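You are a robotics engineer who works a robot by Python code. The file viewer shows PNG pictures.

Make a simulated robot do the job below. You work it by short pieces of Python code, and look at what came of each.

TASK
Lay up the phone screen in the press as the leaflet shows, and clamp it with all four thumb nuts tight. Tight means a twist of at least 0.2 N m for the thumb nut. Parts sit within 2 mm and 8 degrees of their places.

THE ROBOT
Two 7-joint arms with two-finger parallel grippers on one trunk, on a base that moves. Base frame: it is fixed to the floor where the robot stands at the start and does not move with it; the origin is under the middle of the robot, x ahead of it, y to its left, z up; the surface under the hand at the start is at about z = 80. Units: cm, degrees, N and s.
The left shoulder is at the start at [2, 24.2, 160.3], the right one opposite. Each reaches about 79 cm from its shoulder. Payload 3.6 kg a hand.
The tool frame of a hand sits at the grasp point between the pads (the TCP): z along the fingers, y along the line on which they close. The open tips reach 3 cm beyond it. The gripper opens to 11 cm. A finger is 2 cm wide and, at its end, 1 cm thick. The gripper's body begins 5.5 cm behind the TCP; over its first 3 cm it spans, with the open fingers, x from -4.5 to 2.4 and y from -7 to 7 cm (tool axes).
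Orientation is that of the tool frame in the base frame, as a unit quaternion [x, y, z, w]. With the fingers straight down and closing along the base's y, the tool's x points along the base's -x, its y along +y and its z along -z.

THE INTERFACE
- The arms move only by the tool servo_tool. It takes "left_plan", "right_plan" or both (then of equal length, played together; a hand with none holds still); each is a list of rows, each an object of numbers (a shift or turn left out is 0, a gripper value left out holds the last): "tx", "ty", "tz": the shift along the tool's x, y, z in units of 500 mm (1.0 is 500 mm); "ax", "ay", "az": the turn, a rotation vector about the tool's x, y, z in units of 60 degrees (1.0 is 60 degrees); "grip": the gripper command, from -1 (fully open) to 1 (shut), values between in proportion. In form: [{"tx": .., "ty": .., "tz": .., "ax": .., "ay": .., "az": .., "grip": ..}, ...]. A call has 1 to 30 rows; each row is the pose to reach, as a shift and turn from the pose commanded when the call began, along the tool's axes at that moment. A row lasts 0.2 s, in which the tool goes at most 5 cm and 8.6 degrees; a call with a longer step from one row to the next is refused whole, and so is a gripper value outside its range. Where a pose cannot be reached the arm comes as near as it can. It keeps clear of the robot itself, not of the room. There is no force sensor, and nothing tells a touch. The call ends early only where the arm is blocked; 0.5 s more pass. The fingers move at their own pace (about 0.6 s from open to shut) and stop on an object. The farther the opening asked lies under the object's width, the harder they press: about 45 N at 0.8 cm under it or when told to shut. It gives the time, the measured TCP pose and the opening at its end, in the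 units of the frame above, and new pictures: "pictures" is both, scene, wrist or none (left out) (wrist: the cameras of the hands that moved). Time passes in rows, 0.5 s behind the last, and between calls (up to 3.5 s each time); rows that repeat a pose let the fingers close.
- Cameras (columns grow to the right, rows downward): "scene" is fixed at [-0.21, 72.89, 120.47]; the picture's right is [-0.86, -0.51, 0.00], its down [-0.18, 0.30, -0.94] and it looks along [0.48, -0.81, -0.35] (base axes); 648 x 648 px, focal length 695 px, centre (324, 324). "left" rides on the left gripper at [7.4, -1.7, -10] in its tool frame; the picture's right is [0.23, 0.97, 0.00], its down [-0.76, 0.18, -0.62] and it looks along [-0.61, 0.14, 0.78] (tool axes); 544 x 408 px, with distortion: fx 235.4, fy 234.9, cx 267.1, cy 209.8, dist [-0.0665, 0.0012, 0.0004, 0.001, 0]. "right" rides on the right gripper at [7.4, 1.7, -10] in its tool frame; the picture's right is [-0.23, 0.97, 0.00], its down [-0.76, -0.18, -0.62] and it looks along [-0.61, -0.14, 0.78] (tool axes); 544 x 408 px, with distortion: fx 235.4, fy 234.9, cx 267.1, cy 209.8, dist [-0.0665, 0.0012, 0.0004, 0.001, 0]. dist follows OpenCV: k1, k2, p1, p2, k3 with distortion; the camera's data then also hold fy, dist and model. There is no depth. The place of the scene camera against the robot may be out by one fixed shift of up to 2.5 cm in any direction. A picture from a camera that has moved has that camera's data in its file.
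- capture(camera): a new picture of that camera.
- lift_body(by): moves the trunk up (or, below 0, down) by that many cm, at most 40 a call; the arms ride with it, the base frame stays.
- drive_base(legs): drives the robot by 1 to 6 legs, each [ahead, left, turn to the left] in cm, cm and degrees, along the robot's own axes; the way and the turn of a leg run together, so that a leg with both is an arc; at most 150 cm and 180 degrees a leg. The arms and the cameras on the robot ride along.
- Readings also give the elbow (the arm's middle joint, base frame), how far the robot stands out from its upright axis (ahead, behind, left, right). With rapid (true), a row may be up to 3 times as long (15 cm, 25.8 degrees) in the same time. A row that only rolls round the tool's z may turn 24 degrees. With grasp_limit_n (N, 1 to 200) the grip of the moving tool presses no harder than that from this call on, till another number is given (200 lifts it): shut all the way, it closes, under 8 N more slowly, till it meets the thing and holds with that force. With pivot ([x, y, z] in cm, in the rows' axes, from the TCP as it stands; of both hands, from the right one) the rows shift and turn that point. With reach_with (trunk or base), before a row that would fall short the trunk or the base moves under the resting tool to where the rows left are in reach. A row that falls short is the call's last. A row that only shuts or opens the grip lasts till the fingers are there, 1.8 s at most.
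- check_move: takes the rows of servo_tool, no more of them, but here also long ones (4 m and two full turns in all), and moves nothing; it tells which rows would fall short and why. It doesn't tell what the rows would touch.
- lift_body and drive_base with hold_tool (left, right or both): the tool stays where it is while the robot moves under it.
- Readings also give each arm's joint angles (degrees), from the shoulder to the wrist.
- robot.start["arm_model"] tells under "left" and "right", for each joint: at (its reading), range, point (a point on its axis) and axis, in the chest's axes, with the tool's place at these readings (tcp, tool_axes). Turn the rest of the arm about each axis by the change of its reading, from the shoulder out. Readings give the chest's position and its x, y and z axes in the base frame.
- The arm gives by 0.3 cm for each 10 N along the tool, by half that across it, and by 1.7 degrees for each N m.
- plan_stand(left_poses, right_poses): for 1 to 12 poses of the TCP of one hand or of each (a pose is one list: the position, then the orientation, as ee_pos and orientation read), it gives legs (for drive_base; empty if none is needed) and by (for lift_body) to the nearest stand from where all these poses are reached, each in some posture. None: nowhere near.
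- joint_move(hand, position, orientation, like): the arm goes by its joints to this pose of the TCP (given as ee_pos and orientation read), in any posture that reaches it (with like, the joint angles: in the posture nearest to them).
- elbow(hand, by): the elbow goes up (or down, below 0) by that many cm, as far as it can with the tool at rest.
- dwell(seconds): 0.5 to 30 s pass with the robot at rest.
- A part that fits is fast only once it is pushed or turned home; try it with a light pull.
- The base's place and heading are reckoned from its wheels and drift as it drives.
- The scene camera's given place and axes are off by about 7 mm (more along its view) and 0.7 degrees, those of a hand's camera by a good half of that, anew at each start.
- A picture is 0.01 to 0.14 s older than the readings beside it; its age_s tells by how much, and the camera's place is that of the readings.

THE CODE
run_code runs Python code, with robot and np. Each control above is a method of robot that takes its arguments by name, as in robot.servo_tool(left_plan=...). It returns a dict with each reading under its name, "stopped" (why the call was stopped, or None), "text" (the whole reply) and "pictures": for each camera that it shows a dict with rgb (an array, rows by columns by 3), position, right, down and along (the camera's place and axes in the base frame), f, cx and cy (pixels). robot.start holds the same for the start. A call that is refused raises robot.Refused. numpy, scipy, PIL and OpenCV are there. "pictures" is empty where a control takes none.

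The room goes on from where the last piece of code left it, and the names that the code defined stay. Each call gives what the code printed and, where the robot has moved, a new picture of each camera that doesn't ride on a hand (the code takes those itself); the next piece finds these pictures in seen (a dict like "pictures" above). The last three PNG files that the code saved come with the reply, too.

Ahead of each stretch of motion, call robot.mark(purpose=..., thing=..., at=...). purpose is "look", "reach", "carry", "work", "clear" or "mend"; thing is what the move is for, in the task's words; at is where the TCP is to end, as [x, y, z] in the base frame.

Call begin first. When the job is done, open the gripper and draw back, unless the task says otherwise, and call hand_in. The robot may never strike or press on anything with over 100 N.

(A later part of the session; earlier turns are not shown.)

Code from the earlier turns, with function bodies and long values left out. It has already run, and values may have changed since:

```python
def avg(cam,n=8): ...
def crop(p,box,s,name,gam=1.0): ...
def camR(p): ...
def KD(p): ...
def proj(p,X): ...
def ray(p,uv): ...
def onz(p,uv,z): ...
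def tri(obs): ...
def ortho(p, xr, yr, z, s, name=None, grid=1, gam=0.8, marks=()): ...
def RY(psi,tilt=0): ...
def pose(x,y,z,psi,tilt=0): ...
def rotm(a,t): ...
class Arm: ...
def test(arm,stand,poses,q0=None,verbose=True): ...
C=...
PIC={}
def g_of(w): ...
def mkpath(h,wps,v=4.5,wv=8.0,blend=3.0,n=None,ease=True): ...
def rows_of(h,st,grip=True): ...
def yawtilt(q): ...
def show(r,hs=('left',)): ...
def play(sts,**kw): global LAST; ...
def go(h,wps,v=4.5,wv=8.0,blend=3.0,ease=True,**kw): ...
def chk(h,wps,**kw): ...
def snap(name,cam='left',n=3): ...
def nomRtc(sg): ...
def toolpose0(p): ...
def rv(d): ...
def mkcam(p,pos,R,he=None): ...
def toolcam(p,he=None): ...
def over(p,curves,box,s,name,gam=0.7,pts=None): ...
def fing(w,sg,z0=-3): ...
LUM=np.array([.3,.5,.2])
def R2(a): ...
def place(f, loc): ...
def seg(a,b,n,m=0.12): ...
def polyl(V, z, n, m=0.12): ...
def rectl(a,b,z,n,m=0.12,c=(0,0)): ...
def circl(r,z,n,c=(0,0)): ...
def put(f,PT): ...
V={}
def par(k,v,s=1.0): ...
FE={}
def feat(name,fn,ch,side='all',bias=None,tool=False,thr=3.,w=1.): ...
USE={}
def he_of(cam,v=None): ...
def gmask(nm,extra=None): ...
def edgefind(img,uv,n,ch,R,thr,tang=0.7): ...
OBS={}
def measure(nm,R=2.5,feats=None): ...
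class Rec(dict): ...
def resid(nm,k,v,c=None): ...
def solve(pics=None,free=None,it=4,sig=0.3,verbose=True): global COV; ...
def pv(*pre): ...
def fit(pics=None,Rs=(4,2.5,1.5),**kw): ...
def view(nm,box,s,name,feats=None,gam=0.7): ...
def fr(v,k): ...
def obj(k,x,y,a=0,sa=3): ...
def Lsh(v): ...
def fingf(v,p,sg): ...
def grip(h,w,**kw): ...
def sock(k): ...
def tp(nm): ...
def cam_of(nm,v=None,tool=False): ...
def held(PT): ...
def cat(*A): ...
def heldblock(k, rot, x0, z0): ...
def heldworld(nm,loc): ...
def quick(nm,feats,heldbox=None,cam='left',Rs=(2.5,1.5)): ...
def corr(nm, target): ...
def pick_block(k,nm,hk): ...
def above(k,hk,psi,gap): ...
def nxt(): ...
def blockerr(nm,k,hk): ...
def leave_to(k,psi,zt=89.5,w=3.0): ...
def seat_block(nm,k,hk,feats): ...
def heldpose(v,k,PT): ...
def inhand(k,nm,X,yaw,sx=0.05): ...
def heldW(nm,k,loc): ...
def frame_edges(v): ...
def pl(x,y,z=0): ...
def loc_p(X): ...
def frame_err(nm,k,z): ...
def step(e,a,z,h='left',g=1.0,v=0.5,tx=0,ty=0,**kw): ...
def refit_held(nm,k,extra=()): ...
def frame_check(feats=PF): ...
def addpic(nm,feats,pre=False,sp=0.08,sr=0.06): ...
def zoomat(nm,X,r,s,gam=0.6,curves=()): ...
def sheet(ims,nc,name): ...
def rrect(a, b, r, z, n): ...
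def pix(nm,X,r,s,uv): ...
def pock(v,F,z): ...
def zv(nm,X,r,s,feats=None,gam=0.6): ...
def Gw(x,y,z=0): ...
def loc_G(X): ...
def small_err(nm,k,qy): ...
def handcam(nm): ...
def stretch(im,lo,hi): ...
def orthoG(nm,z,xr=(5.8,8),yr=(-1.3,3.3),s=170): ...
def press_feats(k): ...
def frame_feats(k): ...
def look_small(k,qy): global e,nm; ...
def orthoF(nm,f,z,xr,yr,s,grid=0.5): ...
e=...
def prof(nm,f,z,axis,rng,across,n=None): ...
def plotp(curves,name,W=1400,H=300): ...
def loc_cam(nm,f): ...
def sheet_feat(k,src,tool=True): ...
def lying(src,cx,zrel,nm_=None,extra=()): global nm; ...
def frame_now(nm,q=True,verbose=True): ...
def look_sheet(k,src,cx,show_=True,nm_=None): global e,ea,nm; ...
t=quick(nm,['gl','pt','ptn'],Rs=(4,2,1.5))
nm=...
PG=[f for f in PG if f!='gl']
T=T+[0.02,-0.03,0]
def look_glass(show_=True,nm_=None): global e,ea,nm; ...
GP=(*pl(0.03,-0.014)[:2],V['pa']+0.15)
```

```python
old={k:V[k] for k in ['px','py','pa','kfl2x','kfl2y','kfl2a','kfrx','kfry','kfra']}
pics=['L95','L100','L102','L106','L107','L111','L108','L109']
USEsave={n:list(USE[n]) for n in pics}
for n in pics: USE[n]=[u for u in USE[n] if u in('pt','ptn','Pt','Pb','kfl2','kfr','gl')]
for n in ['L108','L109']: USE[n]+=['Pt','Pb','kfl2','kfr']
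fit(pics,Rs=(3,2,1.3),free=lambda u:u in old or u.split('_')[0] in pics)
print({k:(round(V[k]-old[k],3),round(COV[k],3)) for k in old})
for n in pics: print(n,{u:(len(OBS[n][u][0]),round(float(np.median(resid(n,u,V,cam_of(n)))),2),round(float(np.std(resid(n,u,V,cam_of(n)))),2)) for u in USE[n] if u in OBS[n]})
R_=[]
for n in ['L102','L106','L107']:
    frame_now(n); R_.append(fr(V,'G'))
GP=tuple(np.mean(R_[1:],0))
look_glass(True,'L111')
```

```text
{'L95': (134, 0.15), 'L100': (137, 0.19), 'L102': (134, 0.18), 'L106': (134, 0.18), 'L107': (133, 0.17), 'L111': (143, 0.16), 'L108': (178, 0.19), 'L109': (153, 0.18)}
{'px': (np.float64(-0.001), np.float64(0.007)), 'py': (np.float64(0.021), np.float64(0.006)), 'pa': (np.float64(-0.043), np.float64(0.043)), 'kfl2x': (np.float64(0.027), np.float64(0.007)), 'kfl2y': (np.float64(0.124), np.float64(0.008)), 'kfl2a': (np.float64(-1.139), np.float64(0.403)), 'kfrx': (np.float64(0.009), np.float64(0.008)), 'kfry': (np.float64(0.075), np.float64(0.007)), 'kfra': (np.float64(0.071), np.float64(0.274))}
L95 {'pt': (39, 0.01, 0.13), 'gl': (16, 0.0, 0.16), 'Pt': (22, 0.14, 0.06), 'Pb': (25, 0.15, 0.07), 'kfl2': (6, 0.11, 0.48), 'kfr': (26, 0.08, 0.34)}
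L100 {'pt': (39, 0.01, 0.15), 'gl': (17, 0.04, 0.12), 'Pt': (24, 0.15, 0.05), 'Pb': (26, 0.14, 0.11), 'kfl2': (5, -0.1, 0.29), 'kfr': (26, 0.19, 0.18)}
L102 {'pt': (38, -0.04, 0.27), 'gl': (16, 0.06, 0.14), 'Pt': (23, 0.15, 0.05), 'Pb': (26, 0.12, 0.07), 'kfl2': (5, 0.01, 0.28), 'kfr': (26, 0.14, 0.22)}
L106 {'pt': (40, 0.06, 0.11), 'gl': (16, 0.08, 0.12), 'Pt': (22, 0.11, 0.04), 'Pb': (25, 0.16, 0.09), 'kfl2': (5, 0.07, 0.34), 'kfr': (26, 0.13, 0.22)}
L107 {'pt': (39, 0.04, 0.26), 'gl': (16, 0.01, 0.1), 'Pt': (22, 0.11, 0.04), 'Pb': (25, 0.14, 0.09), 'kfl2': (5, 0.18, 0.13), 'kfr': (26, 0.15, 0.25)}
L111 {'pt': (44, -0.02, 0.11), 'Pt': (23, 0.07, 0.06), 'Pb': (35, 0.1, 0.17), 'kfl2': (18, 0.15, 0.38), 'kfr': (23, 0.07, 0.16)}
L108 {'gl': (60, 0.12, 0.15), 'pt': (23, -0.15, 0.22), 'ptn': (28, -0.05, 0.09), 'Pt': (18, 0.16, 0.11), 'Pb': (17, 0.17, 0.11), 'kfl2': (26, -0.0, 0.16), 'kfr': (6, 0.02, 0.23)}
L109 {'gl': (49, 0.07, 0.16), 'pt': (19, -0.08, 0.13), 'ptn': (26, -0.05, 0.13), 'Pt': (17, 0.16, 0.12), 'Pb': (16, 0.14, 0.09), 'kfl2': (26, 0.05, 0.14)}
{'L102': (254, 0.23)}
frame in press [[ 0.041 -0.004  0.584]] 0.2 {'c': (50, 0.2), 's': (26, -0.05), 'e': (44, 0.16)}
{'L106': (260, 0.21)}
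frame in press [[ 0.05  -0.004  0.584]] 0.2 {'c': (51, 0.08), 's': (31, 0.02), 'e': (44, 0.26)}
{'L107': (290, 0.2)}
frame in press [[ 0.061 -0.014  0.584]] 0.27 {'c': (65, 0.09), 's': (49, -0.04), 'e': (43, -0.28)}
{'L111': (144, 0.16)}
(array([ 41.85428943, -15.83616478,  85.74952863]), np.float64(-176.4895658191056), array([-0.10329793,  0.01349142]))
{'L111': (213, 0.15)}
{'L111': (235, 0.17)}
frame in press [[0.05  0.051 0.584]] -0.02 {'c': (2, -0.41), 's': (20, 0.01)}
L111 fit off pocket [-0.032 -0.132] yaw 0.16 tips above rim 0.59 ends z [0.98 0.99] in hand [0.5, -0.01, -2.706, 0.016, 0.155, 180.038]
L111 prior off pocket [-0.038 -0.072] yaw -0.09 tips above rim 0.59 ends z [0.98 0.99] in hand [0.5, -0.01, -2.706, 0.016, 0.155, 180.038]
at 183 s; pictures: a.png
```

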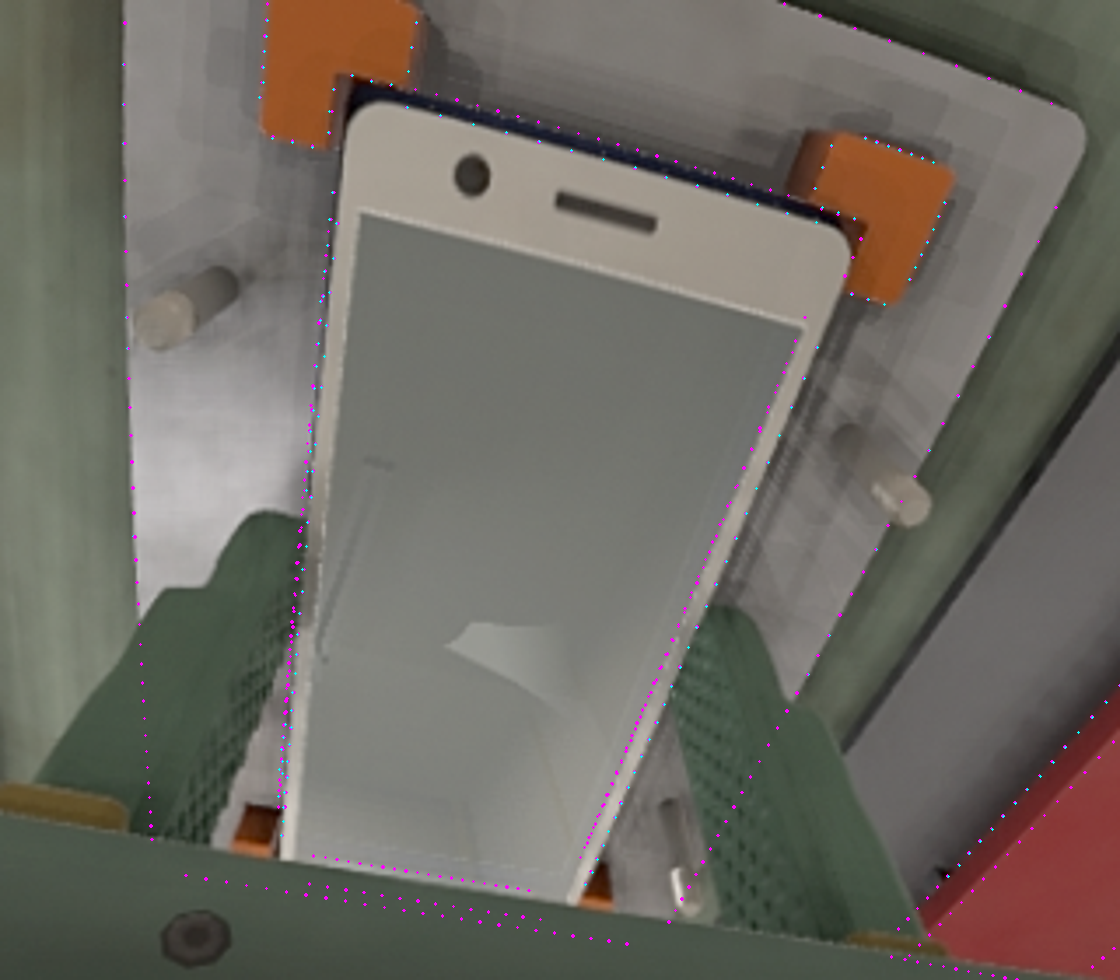

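```python
step(e,ea,0.25,g=1.0,v=0.5)
look_glass(False)
```

```text
left t 183.0 cmd [ 41.93 -15.74  85.41] -176.3 err [-0.11 -0.06 -0.01] yaw -176.56 lean [-0.    0.11] w 6.81 q [58.3, 4.9, -68.2, 92.8, 98.3, -133.5, -52.9] elb [31.97, 10.76, 98.8] chest [5.52, -13.26, 118.34] 
{'L112': (142, 0.19)}
L112 pos [ 41.857 -15.734  85.389] yaw -176.54 lean [-0.13  0.01] true-cmd [-0.07  0.   -0.02]
{'L112': (212, 0.17)}
{'L112': (220, 0.17)}
frame in press [[0.05  0.109 0.584]] -0.11 {'s': (8, -0.01)}
L112 fit off pocket [-0.024 -0.083] yaw 0.19 tips above rim 0.23 ends z [0.63 0.63] in hand [0.499, -0.014, -2.699, 0.019, 0.141, 180.034]
L112 prior off pocket [-0.029  0.034] yaw -0.15 tips above rim 0.23 ends z [0.63 0.63] in hand [0.499, -0.014, -2.699, 0.019, 0.141, 180.034]
at 183 s; pictures: scene
```

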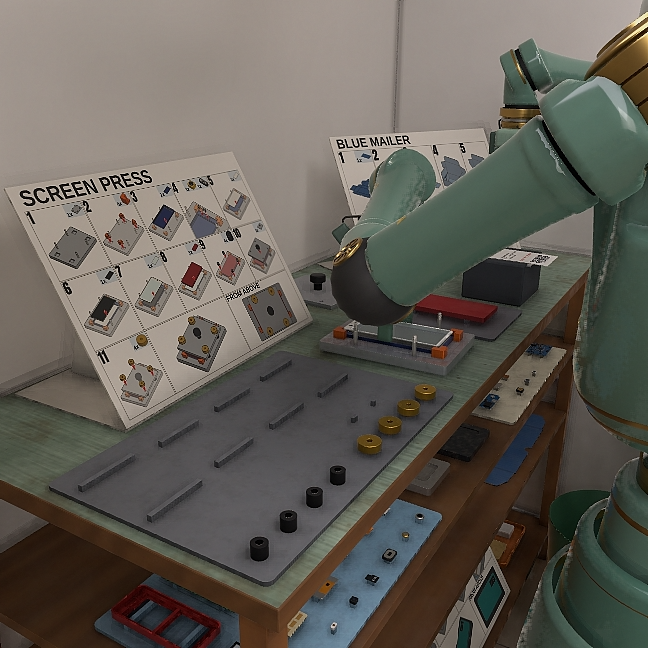

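```python
go('left',[dict(dp=[0.01,-0.015,-0.23])],v=0.5)
look_glass(True)
```

```text
left t 183.6 cmd [ 41.94 -15.75  85.18] -176.3 err [-0.06 -0.1  -0.1 ] yaw -176.56 lean [0. 0.] w 6.81 q [57.9, 4.9, -68.1, 92.6, 97.5, -133.0, -53.6] elb [31.68, 10.63, 98.5] chest [5.5, -13.27, 118.35] 
{'L113': (141, 0.16)}
L113 pos [ 41.915 -15.725  85.151] yaw -176.5 lean [-0.05 -0.08] true-cmd [-0.03  0.03 -0.03]
{'L113': (211, 0.14)}
{'L113': (224, 0.15)}
frame in press [[0.05  0.062 0.584]] 0.06 {'s': (13, -0.02)}
L113 fit off pocket [ 0.039 -0.036] yaw 0.07 tips above rim -0.008 ends z [0.37 0.4 ] in hand [0.498, -0.014, -2.708, 0.013, 0.176, 180.04]
L113 prior off pocket [0.034 0.035] yaw -0.1 tips above rim -0.008 ends z [0.37 0.4 ] in hand [0.498, -0.014, -2.708, 0.013, 0.176, 180.04]
at 184 s; pictures: scene, a.png
```

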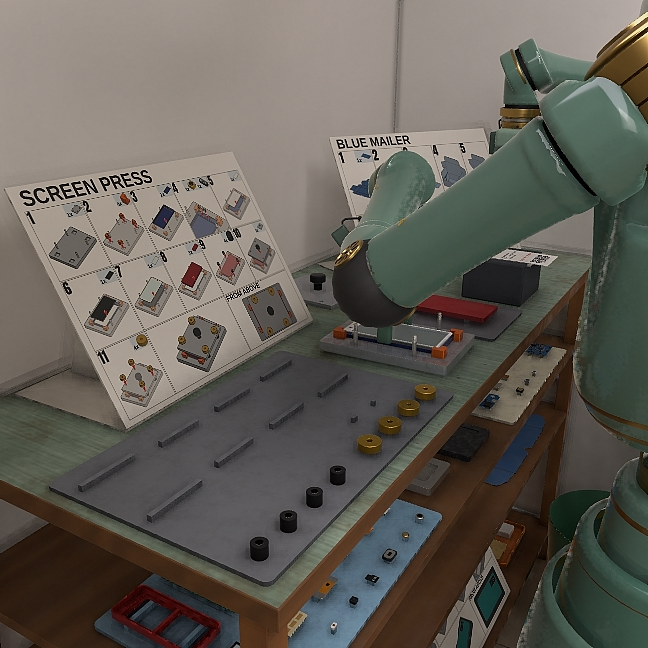

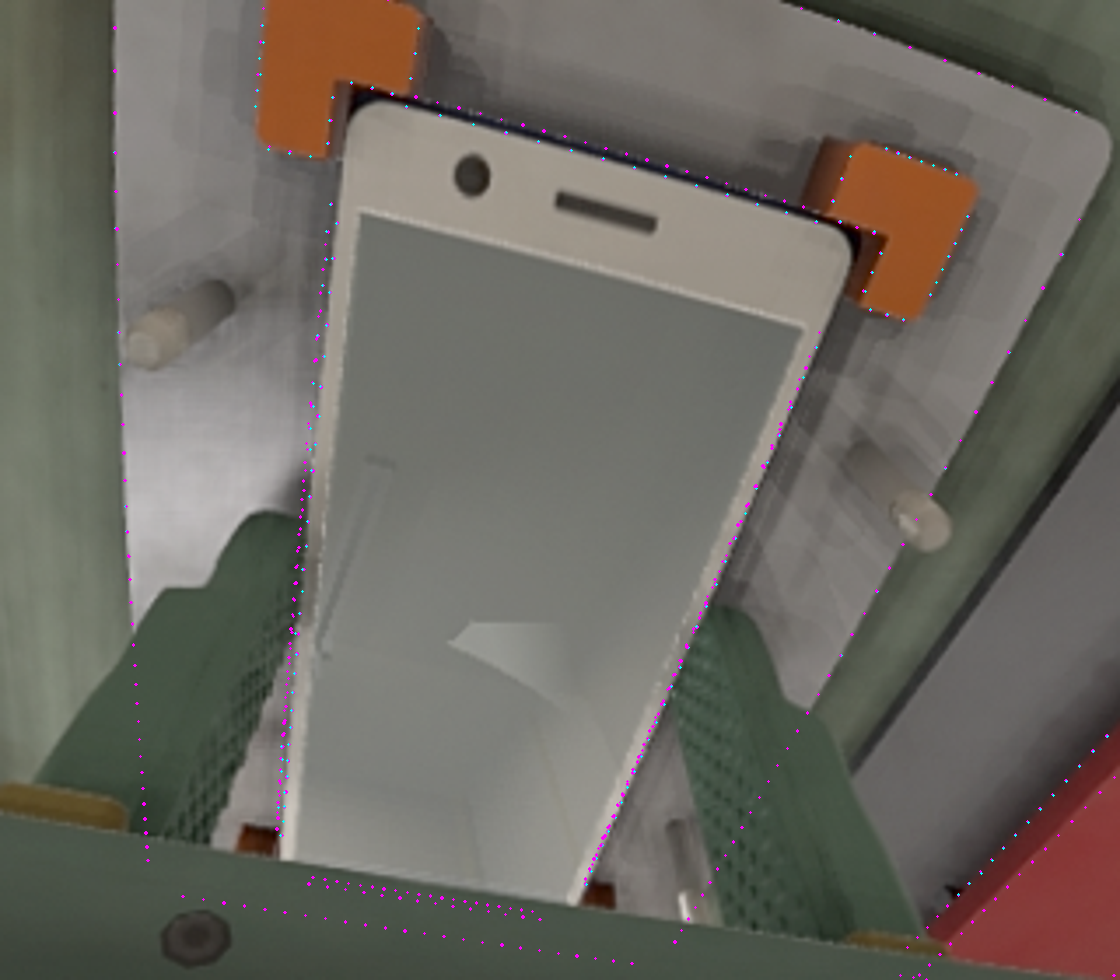

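```python
go('left',[dict(dp=[-0.02,-0.025,-0.01])],v=0.5)
look_glass(False)
if abs(e[0])<0.04 and abs(e[1])+abs(ea)*0.13<0.052:
    robot.mark(purpose="clear", thing="glass", at=list(C['left']['p']))
    grip('left',7.3)
    nm=nxt(); quick(nm,PG+['kfl2','kfr'],Rs=(4,2,1.5)); lying('gl',0.0,-0.02,nm)
    sheet([stretch(orthoF(nm,fr(V,'G'),V['Gz'],(5.5,8.2),(-4.2,4.2),150,grid=0.5),0,200)],1,'b.png')
```

```text
left t 183.9 cmd [ 41.92 -15.78  85.17] -176.3 err [-0.03 -0.06 -0.09] yaw -176.56 lean [0. 0.] w 6.81 q [57.9, 4.9, -68.0, 92.6, 97.6, -133.0, -53.6] elb [31.68, 10.63, 98.5] chest [5.51, -13.27, 118.35] 
{'L114': (141, 0.21)}
L114 pos [ 41.921 -15.72   85.152] yaw -176.54 lean [-0.07 -0.09] true-cmd [ 0.    0.06 -0.02]
{'L114': (211, 0.18)}
{'L114': (225, 0.18)}
frame in press [[0.05  0.065 0.584]] -0.01 {'s': (14, -0.05)}
L114 fit off pocket [ 0.045 -0.033] yaw 0.1 tips above rim -0.008 ends z [0.38 0.4 ] in hand [0.498, -0.015, -2.707, 0.014, 0.171, 180.034]
L114 prior off pocket [0.04 0.04] yaw -0.15 tips above rim -0.008 ends z [0.38 0.4 ] in hand [0.498, -0.015, -2.707, 0.014, 0.171, 180.034]
at 184 s; pictures: scene
```

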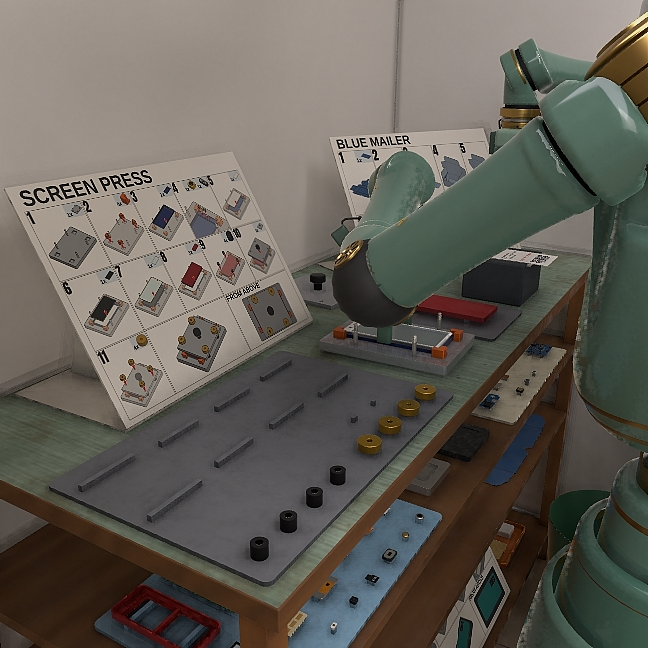

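```python
go('left',[dict(dp=[-0.03,-0.035,0.0])],v=0.5)
look_glass(False)
def drop_glass():
    global nm
    robot.mark(purpose="clear", thing="glass", at=list(C['left']['p']))
    grip('left',7.3)
    nm=nxt(); quick(nm,PG+['kfl2','kfr'],Rs=(4,2,1.5)); lying('gl',0.0,-0.02,nm)
    sheet([stretch(orthoF(nm,fr(V,'G'),V['Gz'],(5.5,8.2),(-4.2,4.2),150,grid=0.5),0,200)],1,'b.png')
if abs(e[0])<0.04 and abs(e[1])+abs(ea)*0.13<0.055: drop_glass()
```

```text
left t 184.4 cmd [ 41.89 -15.81  85.17] -176.3 err [-0.18  0.12 -0.02] yaw -176.56 lean [0. 0.] w 6.81 q [57.1, 4.7, -67.2, 92.8, 97.4, -134.2, -53.2] elb [31.46, 10.49, 98.37] chest [5.51, -13.26, 118.36] 
{'L115': (142, 0.17)}
L115 pos [ 41.817 -15.695  85.146] yaw -176.49 lean [-0.04 -0.13] true-cmd [-0.07  0.12 -0.02]
{'L115': (212, 0.16)}
{'L115': (217, 0.15)}
frame in press [[ 0.05  -0.065  0.584]] -0.01 {'c': (2, -0.5), 's': (3, 0.12)}
L115 fit off pocket [-0.057  0.126] yaw 0.14 tips above rim -0.013 ends z [0.37 0.4 ] in hand [0.498, -0.016, -2.703, 0.016, 0.186, 180.032]
L115 prior off pocket [-0.062  0.07 ] yaw -0.1 tips above rim -0.013 ends z [0.37 0.4 ] in hand [0.498, -0.016, -2.703, 0.016, 0.186, 180.032]
at 184 s; pictures: scene
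```

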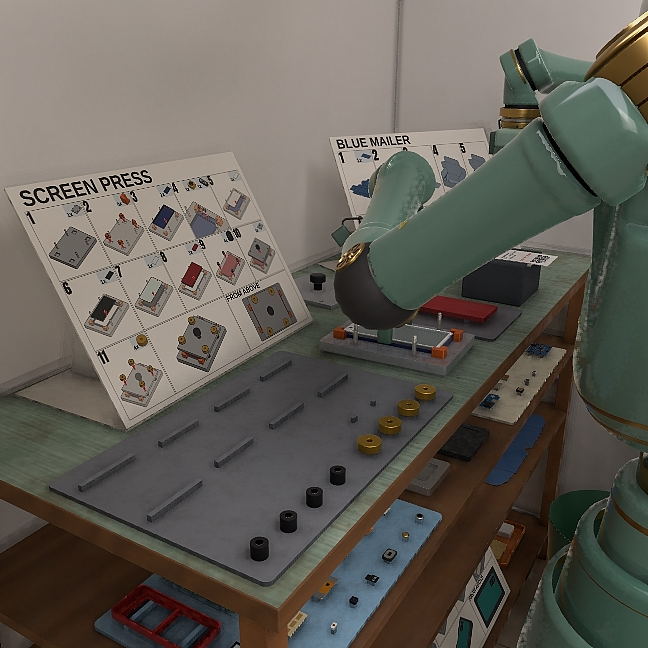

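```python
ims=[stretch(orthoF(n,GP,V['Gz'],(6.2,8.0),(-4.3,4.3),170,grid=0.25),0,140) for n in ['L107','L113','L115']]
sheet(ims,1,'b.png')
zz=V['Gz']
cv=[[(n+str(loc_cam(n,GP)),*prof(n,GP,zz,0,(7.1,8.0),(-2.3,2.3))) for n in ['L107','L112','L113','L114','L115']],
    [(n+str(loc_cam(n,GP)),*prof(n,GP,zz,1,(-4.0,-3.2),(7.25,7.4))) for n in ['L107','L112','L113','L114','L115']],
    [(n+str(loc_cam(n,GP)),*prof(n,GP,zz,1,(3.2,4.0),(3,6))) for n in ['L107','L112','L113','L114','L115']],
    [(n+str(loc_cam(n,GP)),*prof(n,GP,zz,1,(-4.0,-3.2),(3,6))) for n in ['L107','L112','L113','L114','L115']]]
plotp(cv,'a.png')
```

```text
at 184 s; pictures: b.png, a.png
```

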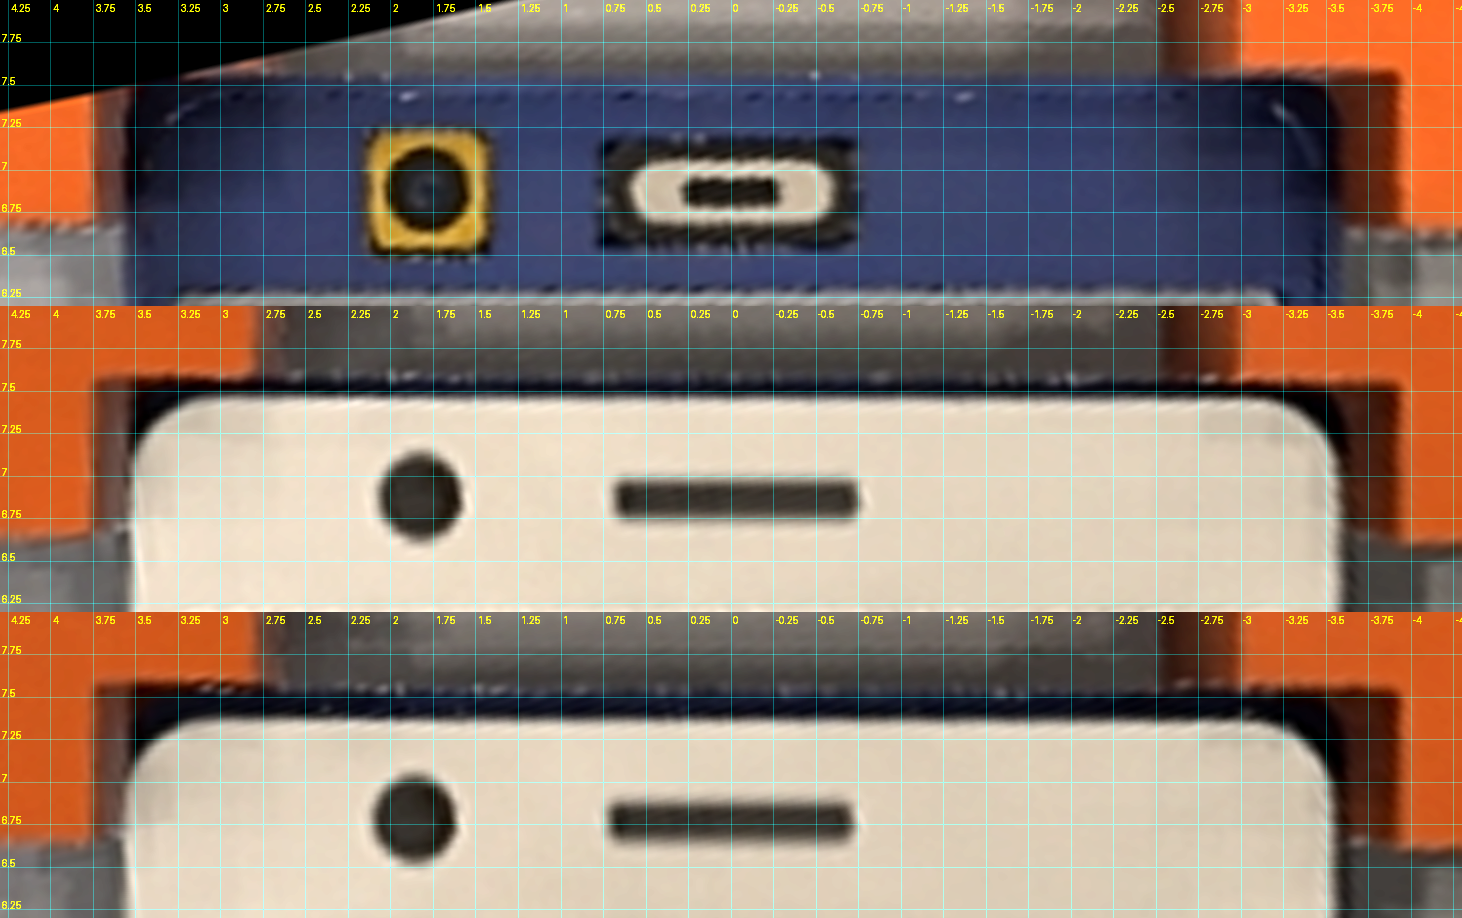

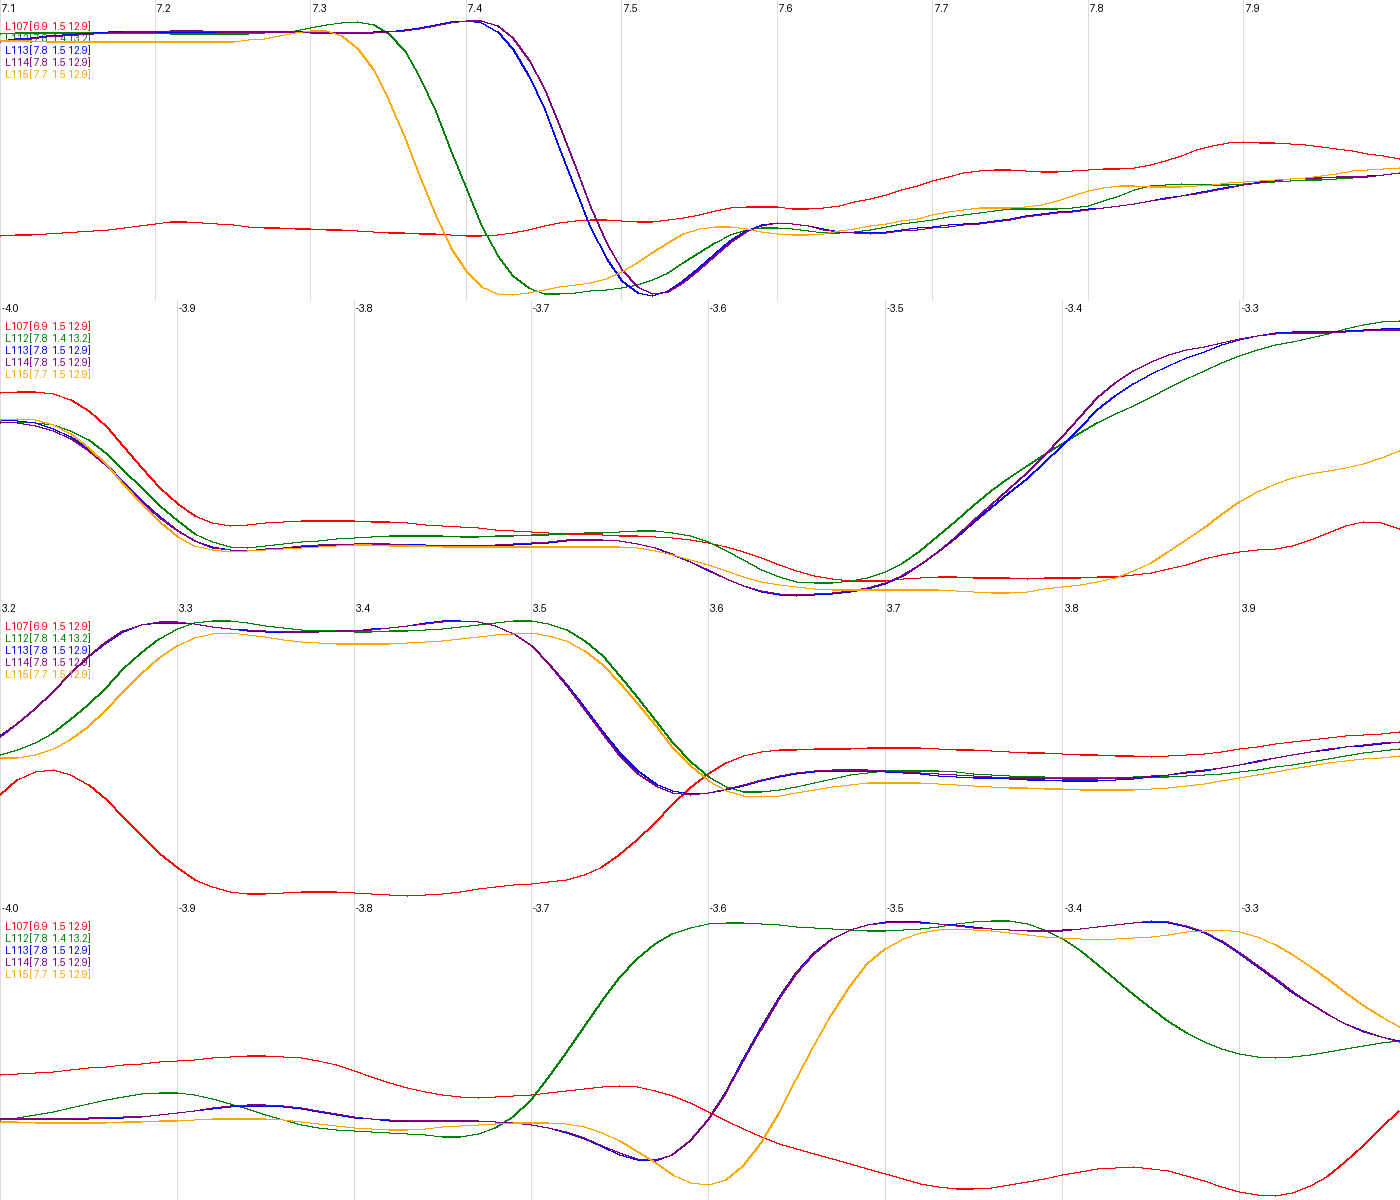

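```python
GP=(*place(GP,np.array([[-0.035,-0.005,0]]))[0,:2],GP[2])
go('left',[dict(dp=[0.02,-0.035,0.04])],v=0.5)
look_glass(False)
def endprof(ns):
    zz=V['Gz']
    plotp([[(n+str(loc_cam(n,GP)),*prof(n,GP,zz,0,(7.1,8.0),(-2.3,2.3))) for n in ns],[(n,*prof(n,GP,zz,1,(-4.0,-3.2),(7.25,7.4))) for n in ns]],'a.png')
endprof(['L115',nm])
```

```text
left t 184.8 cmd [ 41.91 -15.85  85.21] -176.3 err [-0.05  0.02 -0.03] yaw -176.56 lean [-0.    0.11] w 6.81 q [57.2, 4.4, -67.2, 92.4, 97.5, -134.2, -53.3] elb [31.72, 10.76, 98.34] chest [5.52, -13.27, 118.36] 
{'L116': (142, 0.2)}
L116 pos [ 41.9   -15.797  85.175] yaw -176.48 lean [-0.14 -0.01] true-cmd [-0.01  0.05 -0.04]
{'L116': (212, 0.17)}
{'L116': (247, 0.18)}
frame in press [[0.05  0.007 0.584]] -0.03 {'c': (15, -0.39), 's': (20, 0.09)}
L116 fit off pocket [ 0.016 -0.05 ] yaw 0.21 tips above rim 0.015 ends z [0.41 0.42] in hand [0.498, -0.012, -2.702, 0.018, 0.206, 180.064]
L116 prior off pocket [ 0.045 -0.029] yaw -0.06 tips above rim 0.015 ends z [0.41 0.42] in hand [0.498, -0.012, -2.702, 0.018, 0.206, 180.064]
at 185 s; pictures: scene, a.png
```

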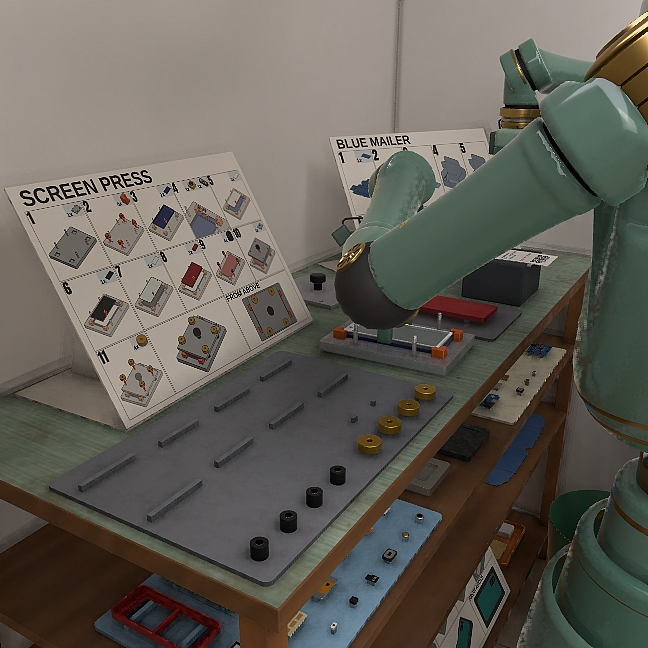

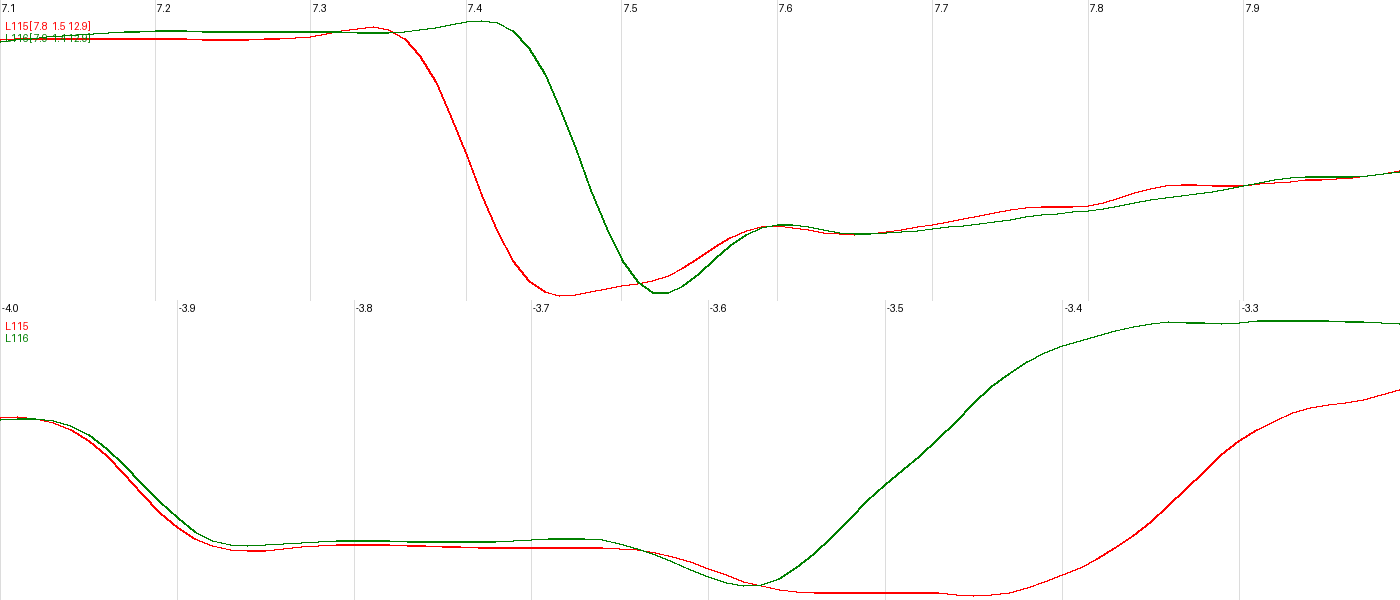

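```python
drop_glass()
```

```text
left t 185.4 cmd [ 41.91 -15.85  85.21] -176.3 err [-0.01 -0.    0.02] yaw -176.56 lean [-0.12  0.11] w 7.36 q [57.4, 4.3, -67.2, 92.3, 97.6, -134.3, -53.3] elb [31.88, 10.61, 98.24] chest [5.52, -13.26, 118.36] 
{'L117': (140, 0.17)}
L117 pos [ 41.952 -15.82   85.223] yaw -176.49 lean [-0.18  0.02] true-cmd [0.04 0.03 0.01]
{'L117': (208, 0.16)}
lies at [ 0.064 -0.034  0.019] yaw -0.08 roll,pitch -0.07 -0.36 sd [np.float64(0.007), np.float64(0.014), np.float64(0.033), np.float64(0.972), np.float64(0.292), np.float64(0.085)]
at 185 s; pictures: scene, a.png, b.png
```

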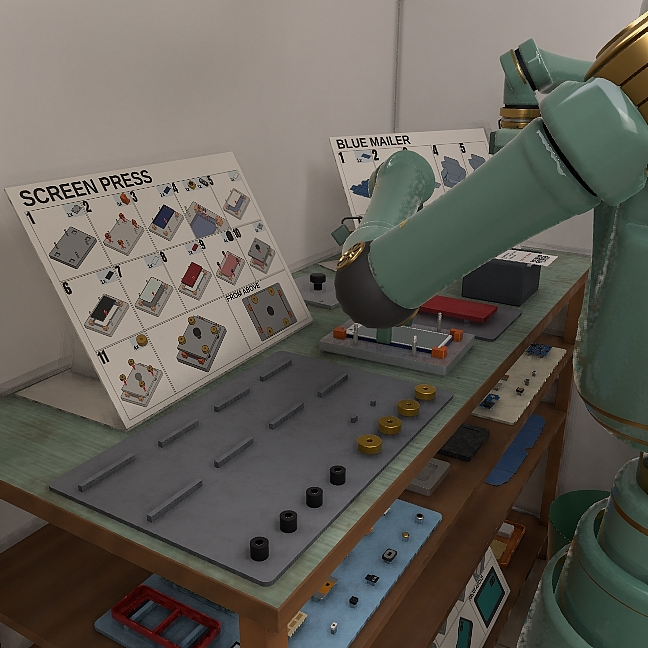

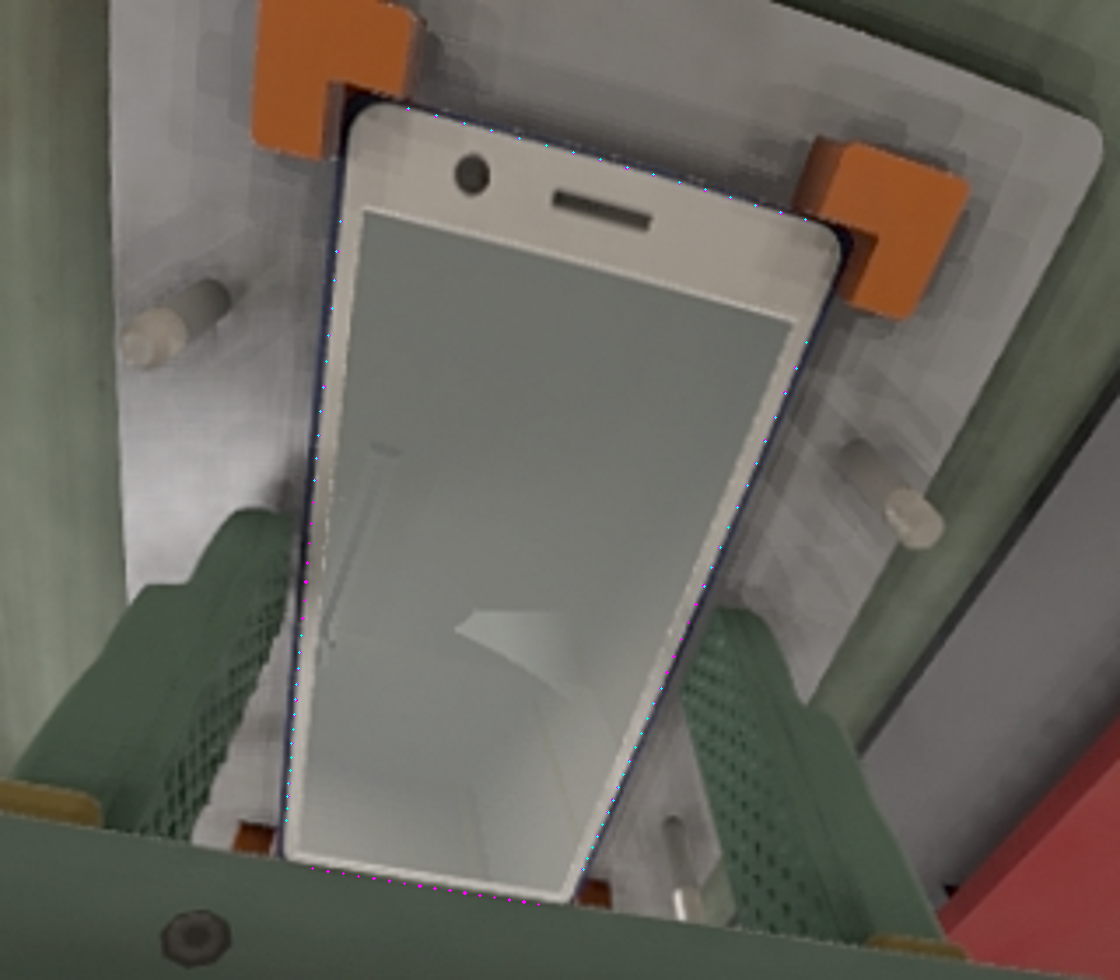

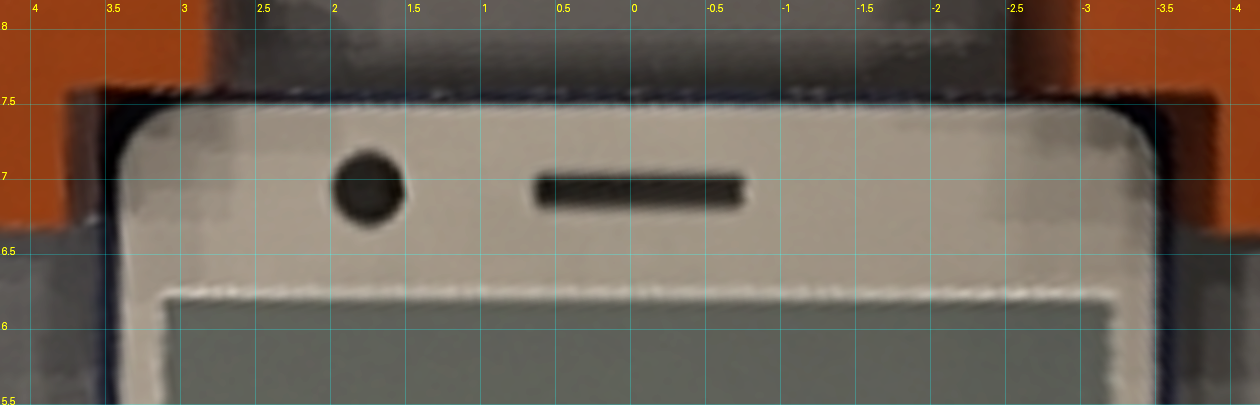

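```python
for k_,v_,s_ in (('gwx',6.17,0.2),('gwn',-7.0,0.3),('gww',6.3,0.2),('gwy',0,0.05)): par(k_,v_,s_)
def win(v): 
    a=v['gww']/2; y=v['gwy']
    return cat(seg([v['gwx'],y-a,0],[v['gwx'],y+a,0],24,.06),seg([v['gwx'],y+a,0],[-5,y+a,0],50,.02),seg([-5,y-a,0],[v['gwx'],y-a,0],50,.02))
def flip(PT): return PT
feat('hgw',lambda v,p: heldpose(v,'hg',win(v)),-LUM,'all',None,tool=True,thr=3)
hp=['L112','L113','L114','L116']
for n in hp: USE[n]=[u for u in USE[n] if u!='hgw']+['hgw']
fit(hp,Rs=(3,1.5,1.0),free=lambda u:u in('gwx','gww','gwy'))
print({k_:round(V[k_],3) for k_ in('gwx','gww','gwy')})
def glass_pose(nm):
    k='w'+nm
    par(k+'x',GP[0],0.15); par(k+'y',GP[1],0.15); par(k+'a',GP[2],0.7); par(k+'z',V['Gz'],0.15); par(k+'r',0,1.0); par(k+'p',0,0.8)
    def fn(v,p):
        P_,T_=win(v); Rm=rv([0,0,v[k+'a']])@rv([v[k+'r'],v[k+'p'],0]); return P_@Rm.T+[v[k+'x'],v[k+'y'],v[k+'z']],T_@Rm.T
    feat(k,fn,-LUM,'all',None); FE[k]['nomask']=True
    if k not in USE[nm]: USE[nm].append(k)
    fit([nm],Rs=(2.5,1.5,1.0),free=lambda u:u.startswith(k))
    L=loc_G([V[k+'x'],V[k+'y'],V[k+'z']])[0]
    print(nm,'lies at',L.round(3),'yaw',round(V[k+'a']-V['Ga'],2),'roll,pitch',round(V[k+'r'],2),round(V[k+'p'],2),'far/near z',round(L[2]-7.4*np.radians(V[k+'p']),3),round(L[2]+7.4*np.radians(V[k+'p']),3),'sd',[round(float(COV[k+s]),3) for s in 'xyzrpa'])
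glass_pose('L117')
view('L117',(120,0,440,280),3.5,'a.png',feats=['wL117'])
r=resid('L116','hgw',V,cam_of('L116',tool=True)); print(np.round(r,1))
print(np.round(resid('L117','wL117',V,cam_of('L117')),1))
```

```text
{'L112': (337, 0.19), 'L113': (343, 0.15), 'L114': (346, 0.19), 'L116': (368, 0.18)}
{'gwx': np.float64(6.14), 'gww': np.float64(6.299), 'gwy': np.float64(-0.002)}
{'L117': (330, 0.16)}
L117 lies at [ 0.067 -0.037 -0.023] yaw -0.07 roll,pitch -0.05 -0.28 far/near z 0.014 -0.059 sd [0.009, 0.011, 0.031, 0.875, 0.346, 0.092]
[-0.  -0.1 -0.1  0.   0.   0.1  0.   0.1  0.1  0.   0.  -0.1 -0.1  0.
  0.  -0.  -0.  -0.   0.  -0.   0.  -0.1  0.  -0.1  0.1 -0.2 -0.  -0.3
 -0.  -0.  -0.   0.  -0.1  0.3 -0.   0.1  0.1 -0.2 -0.  -0.1 -0.3  0.
  0.3 -0.   0.1  0.4  0.8  0.5  0.9  0.8  0.9  0.9  0.   0.2  0.5 -0.2
 -0.1  0.3  0.3 -0.1 -0.1 -0.   0.3 -0.   0.1 -0.2 -0.   0.1 -0.1 -0.1
 -0.2 -0.2  0.1 -0.5 -0.5 -0.1 -0.2 -0.5 -0.2 -0.2 -0.4 -0.1 -0.  -0.4
 -0.2 -0.  -0.2  0.1 -0.  -0.1  0.2 -0.1  0.4  0.3  0.4  0.1  0.2  0.7
  0.3  0.2  0.   0.4 -0.1  0.2 -0.2  0.2 -0.1  0.1 -0.1 -0.   0.  -0.1
 -0.1 -0.3 -0.1 -0.2 -0.2 -0.  -0.2 -0.2  0.1]
[-0.1 -0.   0.1  0.1  0.   0.   0.   0.1  0.1 -0.   0.  -0.1 -0.  -0.
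 -0.  -0.  -0.1 -0.  -0.   0.1  0.1 -0.  -0.1 -0.1  0.1 -0.3 -0.  -0.4
 -0.1 -0.3 -0.2 -0.1 -0.2  0.2  0.1 -0.1  0.2 -0.2 -0.1  0.1  0.  -0.1
  0.3  0.5 -0.1  0.3  0.7 -0.   0.3  0.5  0.5  0.9  0.3  0.2  0.3 -0.3
 -0.2  0.   0.3 -0.1 -0.1 -0.1  0.1  0.2 -0.2 -0.1 -0.1  0.   0.1 -0.3
 -0.2 -0.2  0.2  0.2  0.1 -0.   0.  -0.2 -0.3  0.1 -0.2 -0.2 -0.1 -0.1
 -0.2  0.3 -0.2  0.1  0.2  0.   0.2 -0.2  0.2  0.1  0.1  0.3  0.   0.2
 -0.2  0.3 -0.   0.  -0.1  0.3 -0.   0.1 -0.   0.2 -0.1  0.1 -0.  -0.2
  0.1 -0.2 -0.  -0.  -0.3 -0.  -0.  -0.2  0.   0.1]
at 185 s; pictures: a.png
```

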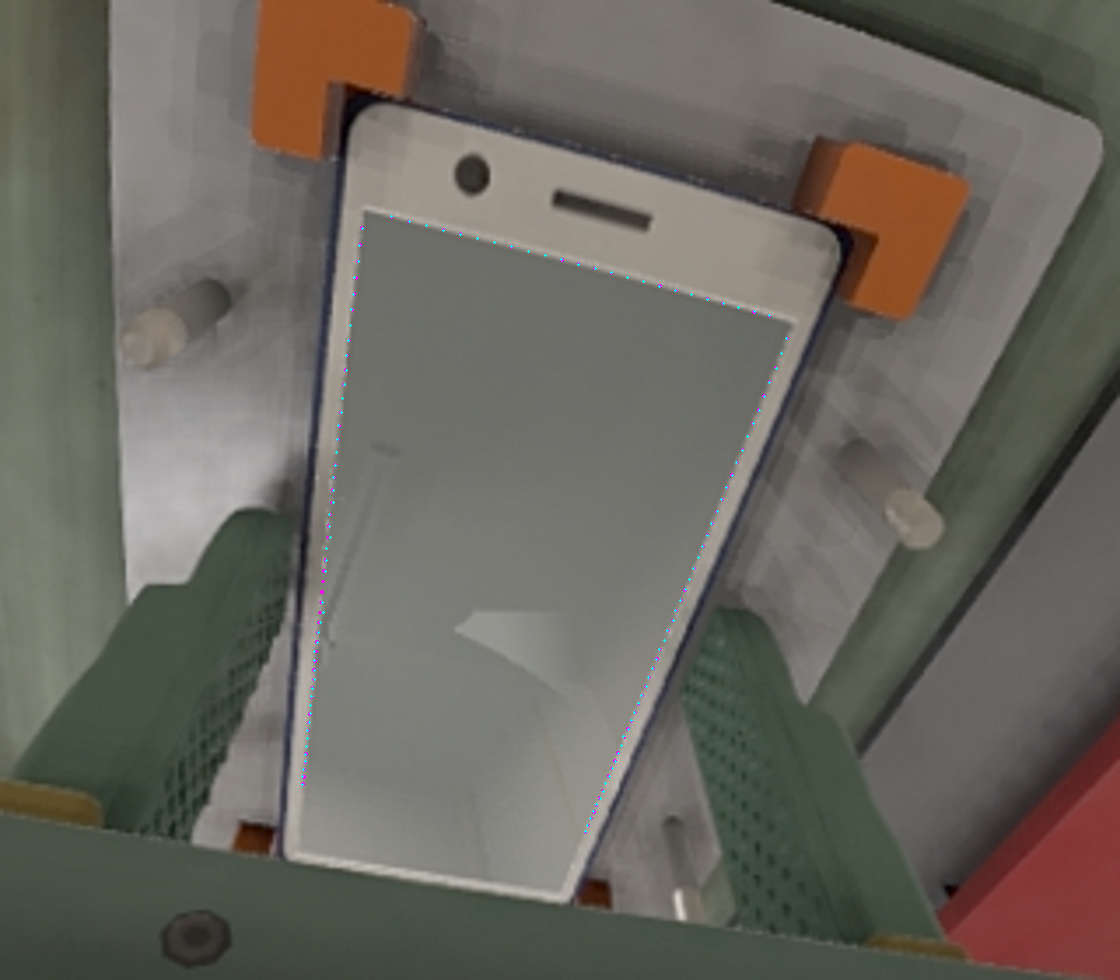

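```python
snap('S117','scene',n=6); snap('R117','right',n=6)
crop(PIC['S117'],(315,305,475,375),8,'a.png',gam=0.8)
crop(PIC['R117'],(0,0,544,408),2,'b.png',gam=0.8)
```

```text
at 185 s; pictures: a.png, b.png
```

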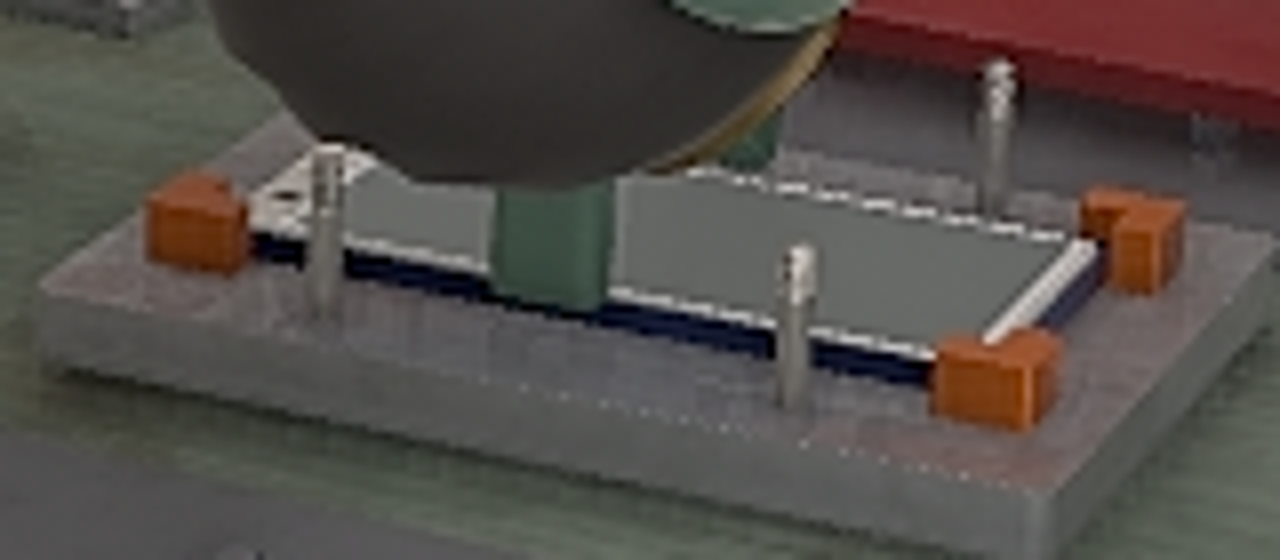

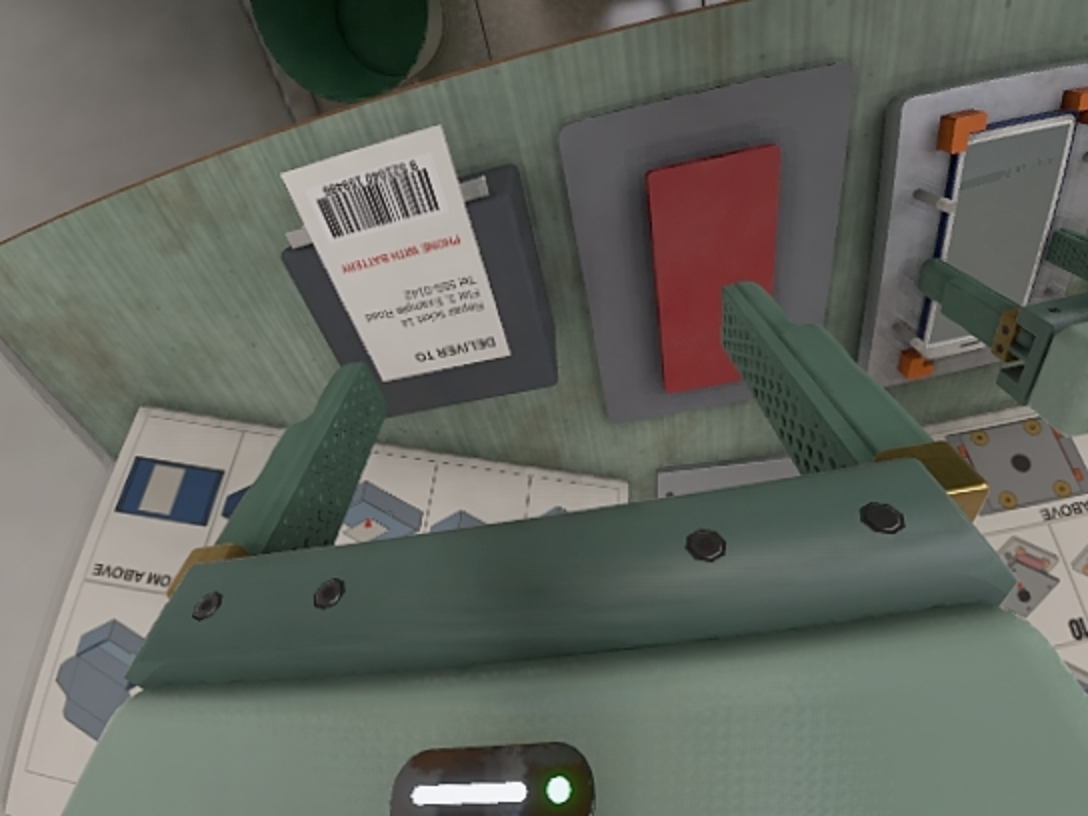

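```python
im=PIC['S117']['f32']@LUM; lin=(im/255.)**2.2
for u0,u1 in [(359,367),(367,376),(393,402),(402,411),(419,430)]:
    out=[]
    for u in range(u0,u1):
        vc=334.5+(u-347)*(349.5-334.5)/(431-347)
        vs=np.arange(int(vc)-4,int(vc)+8); col=im[vs,u]
        pk=vs[np.argmax(col[:8])]; ex=(im[pk-2:pk+3,u]).sum()
        b=PIC['S117']['f32'][pk:pk+8,u]; dark=np.clip((im[pk+7,u]-im[pk+1:pk+7,u])/(im[pk+7,u]-im[pk+1:pk+7,u].min()),0,1).sum()
        out.append((ex,col.max(),dark))
    print(u0,u1,np.round(np.mean(out,0),1))
crop(PIC['R117'],(440,40,544,200),6,'b.png',gam=0.8)
```

```text
359 367 [366.6 130.8   3.3]
367 376 [370.  130.7   3.5]
393 402 [357.1 144.5   3.3]
402 411 [368.2 147.    3.4]
419 430 [380.7 155.2   3.5]
at 185 s; pictures: b.png
```

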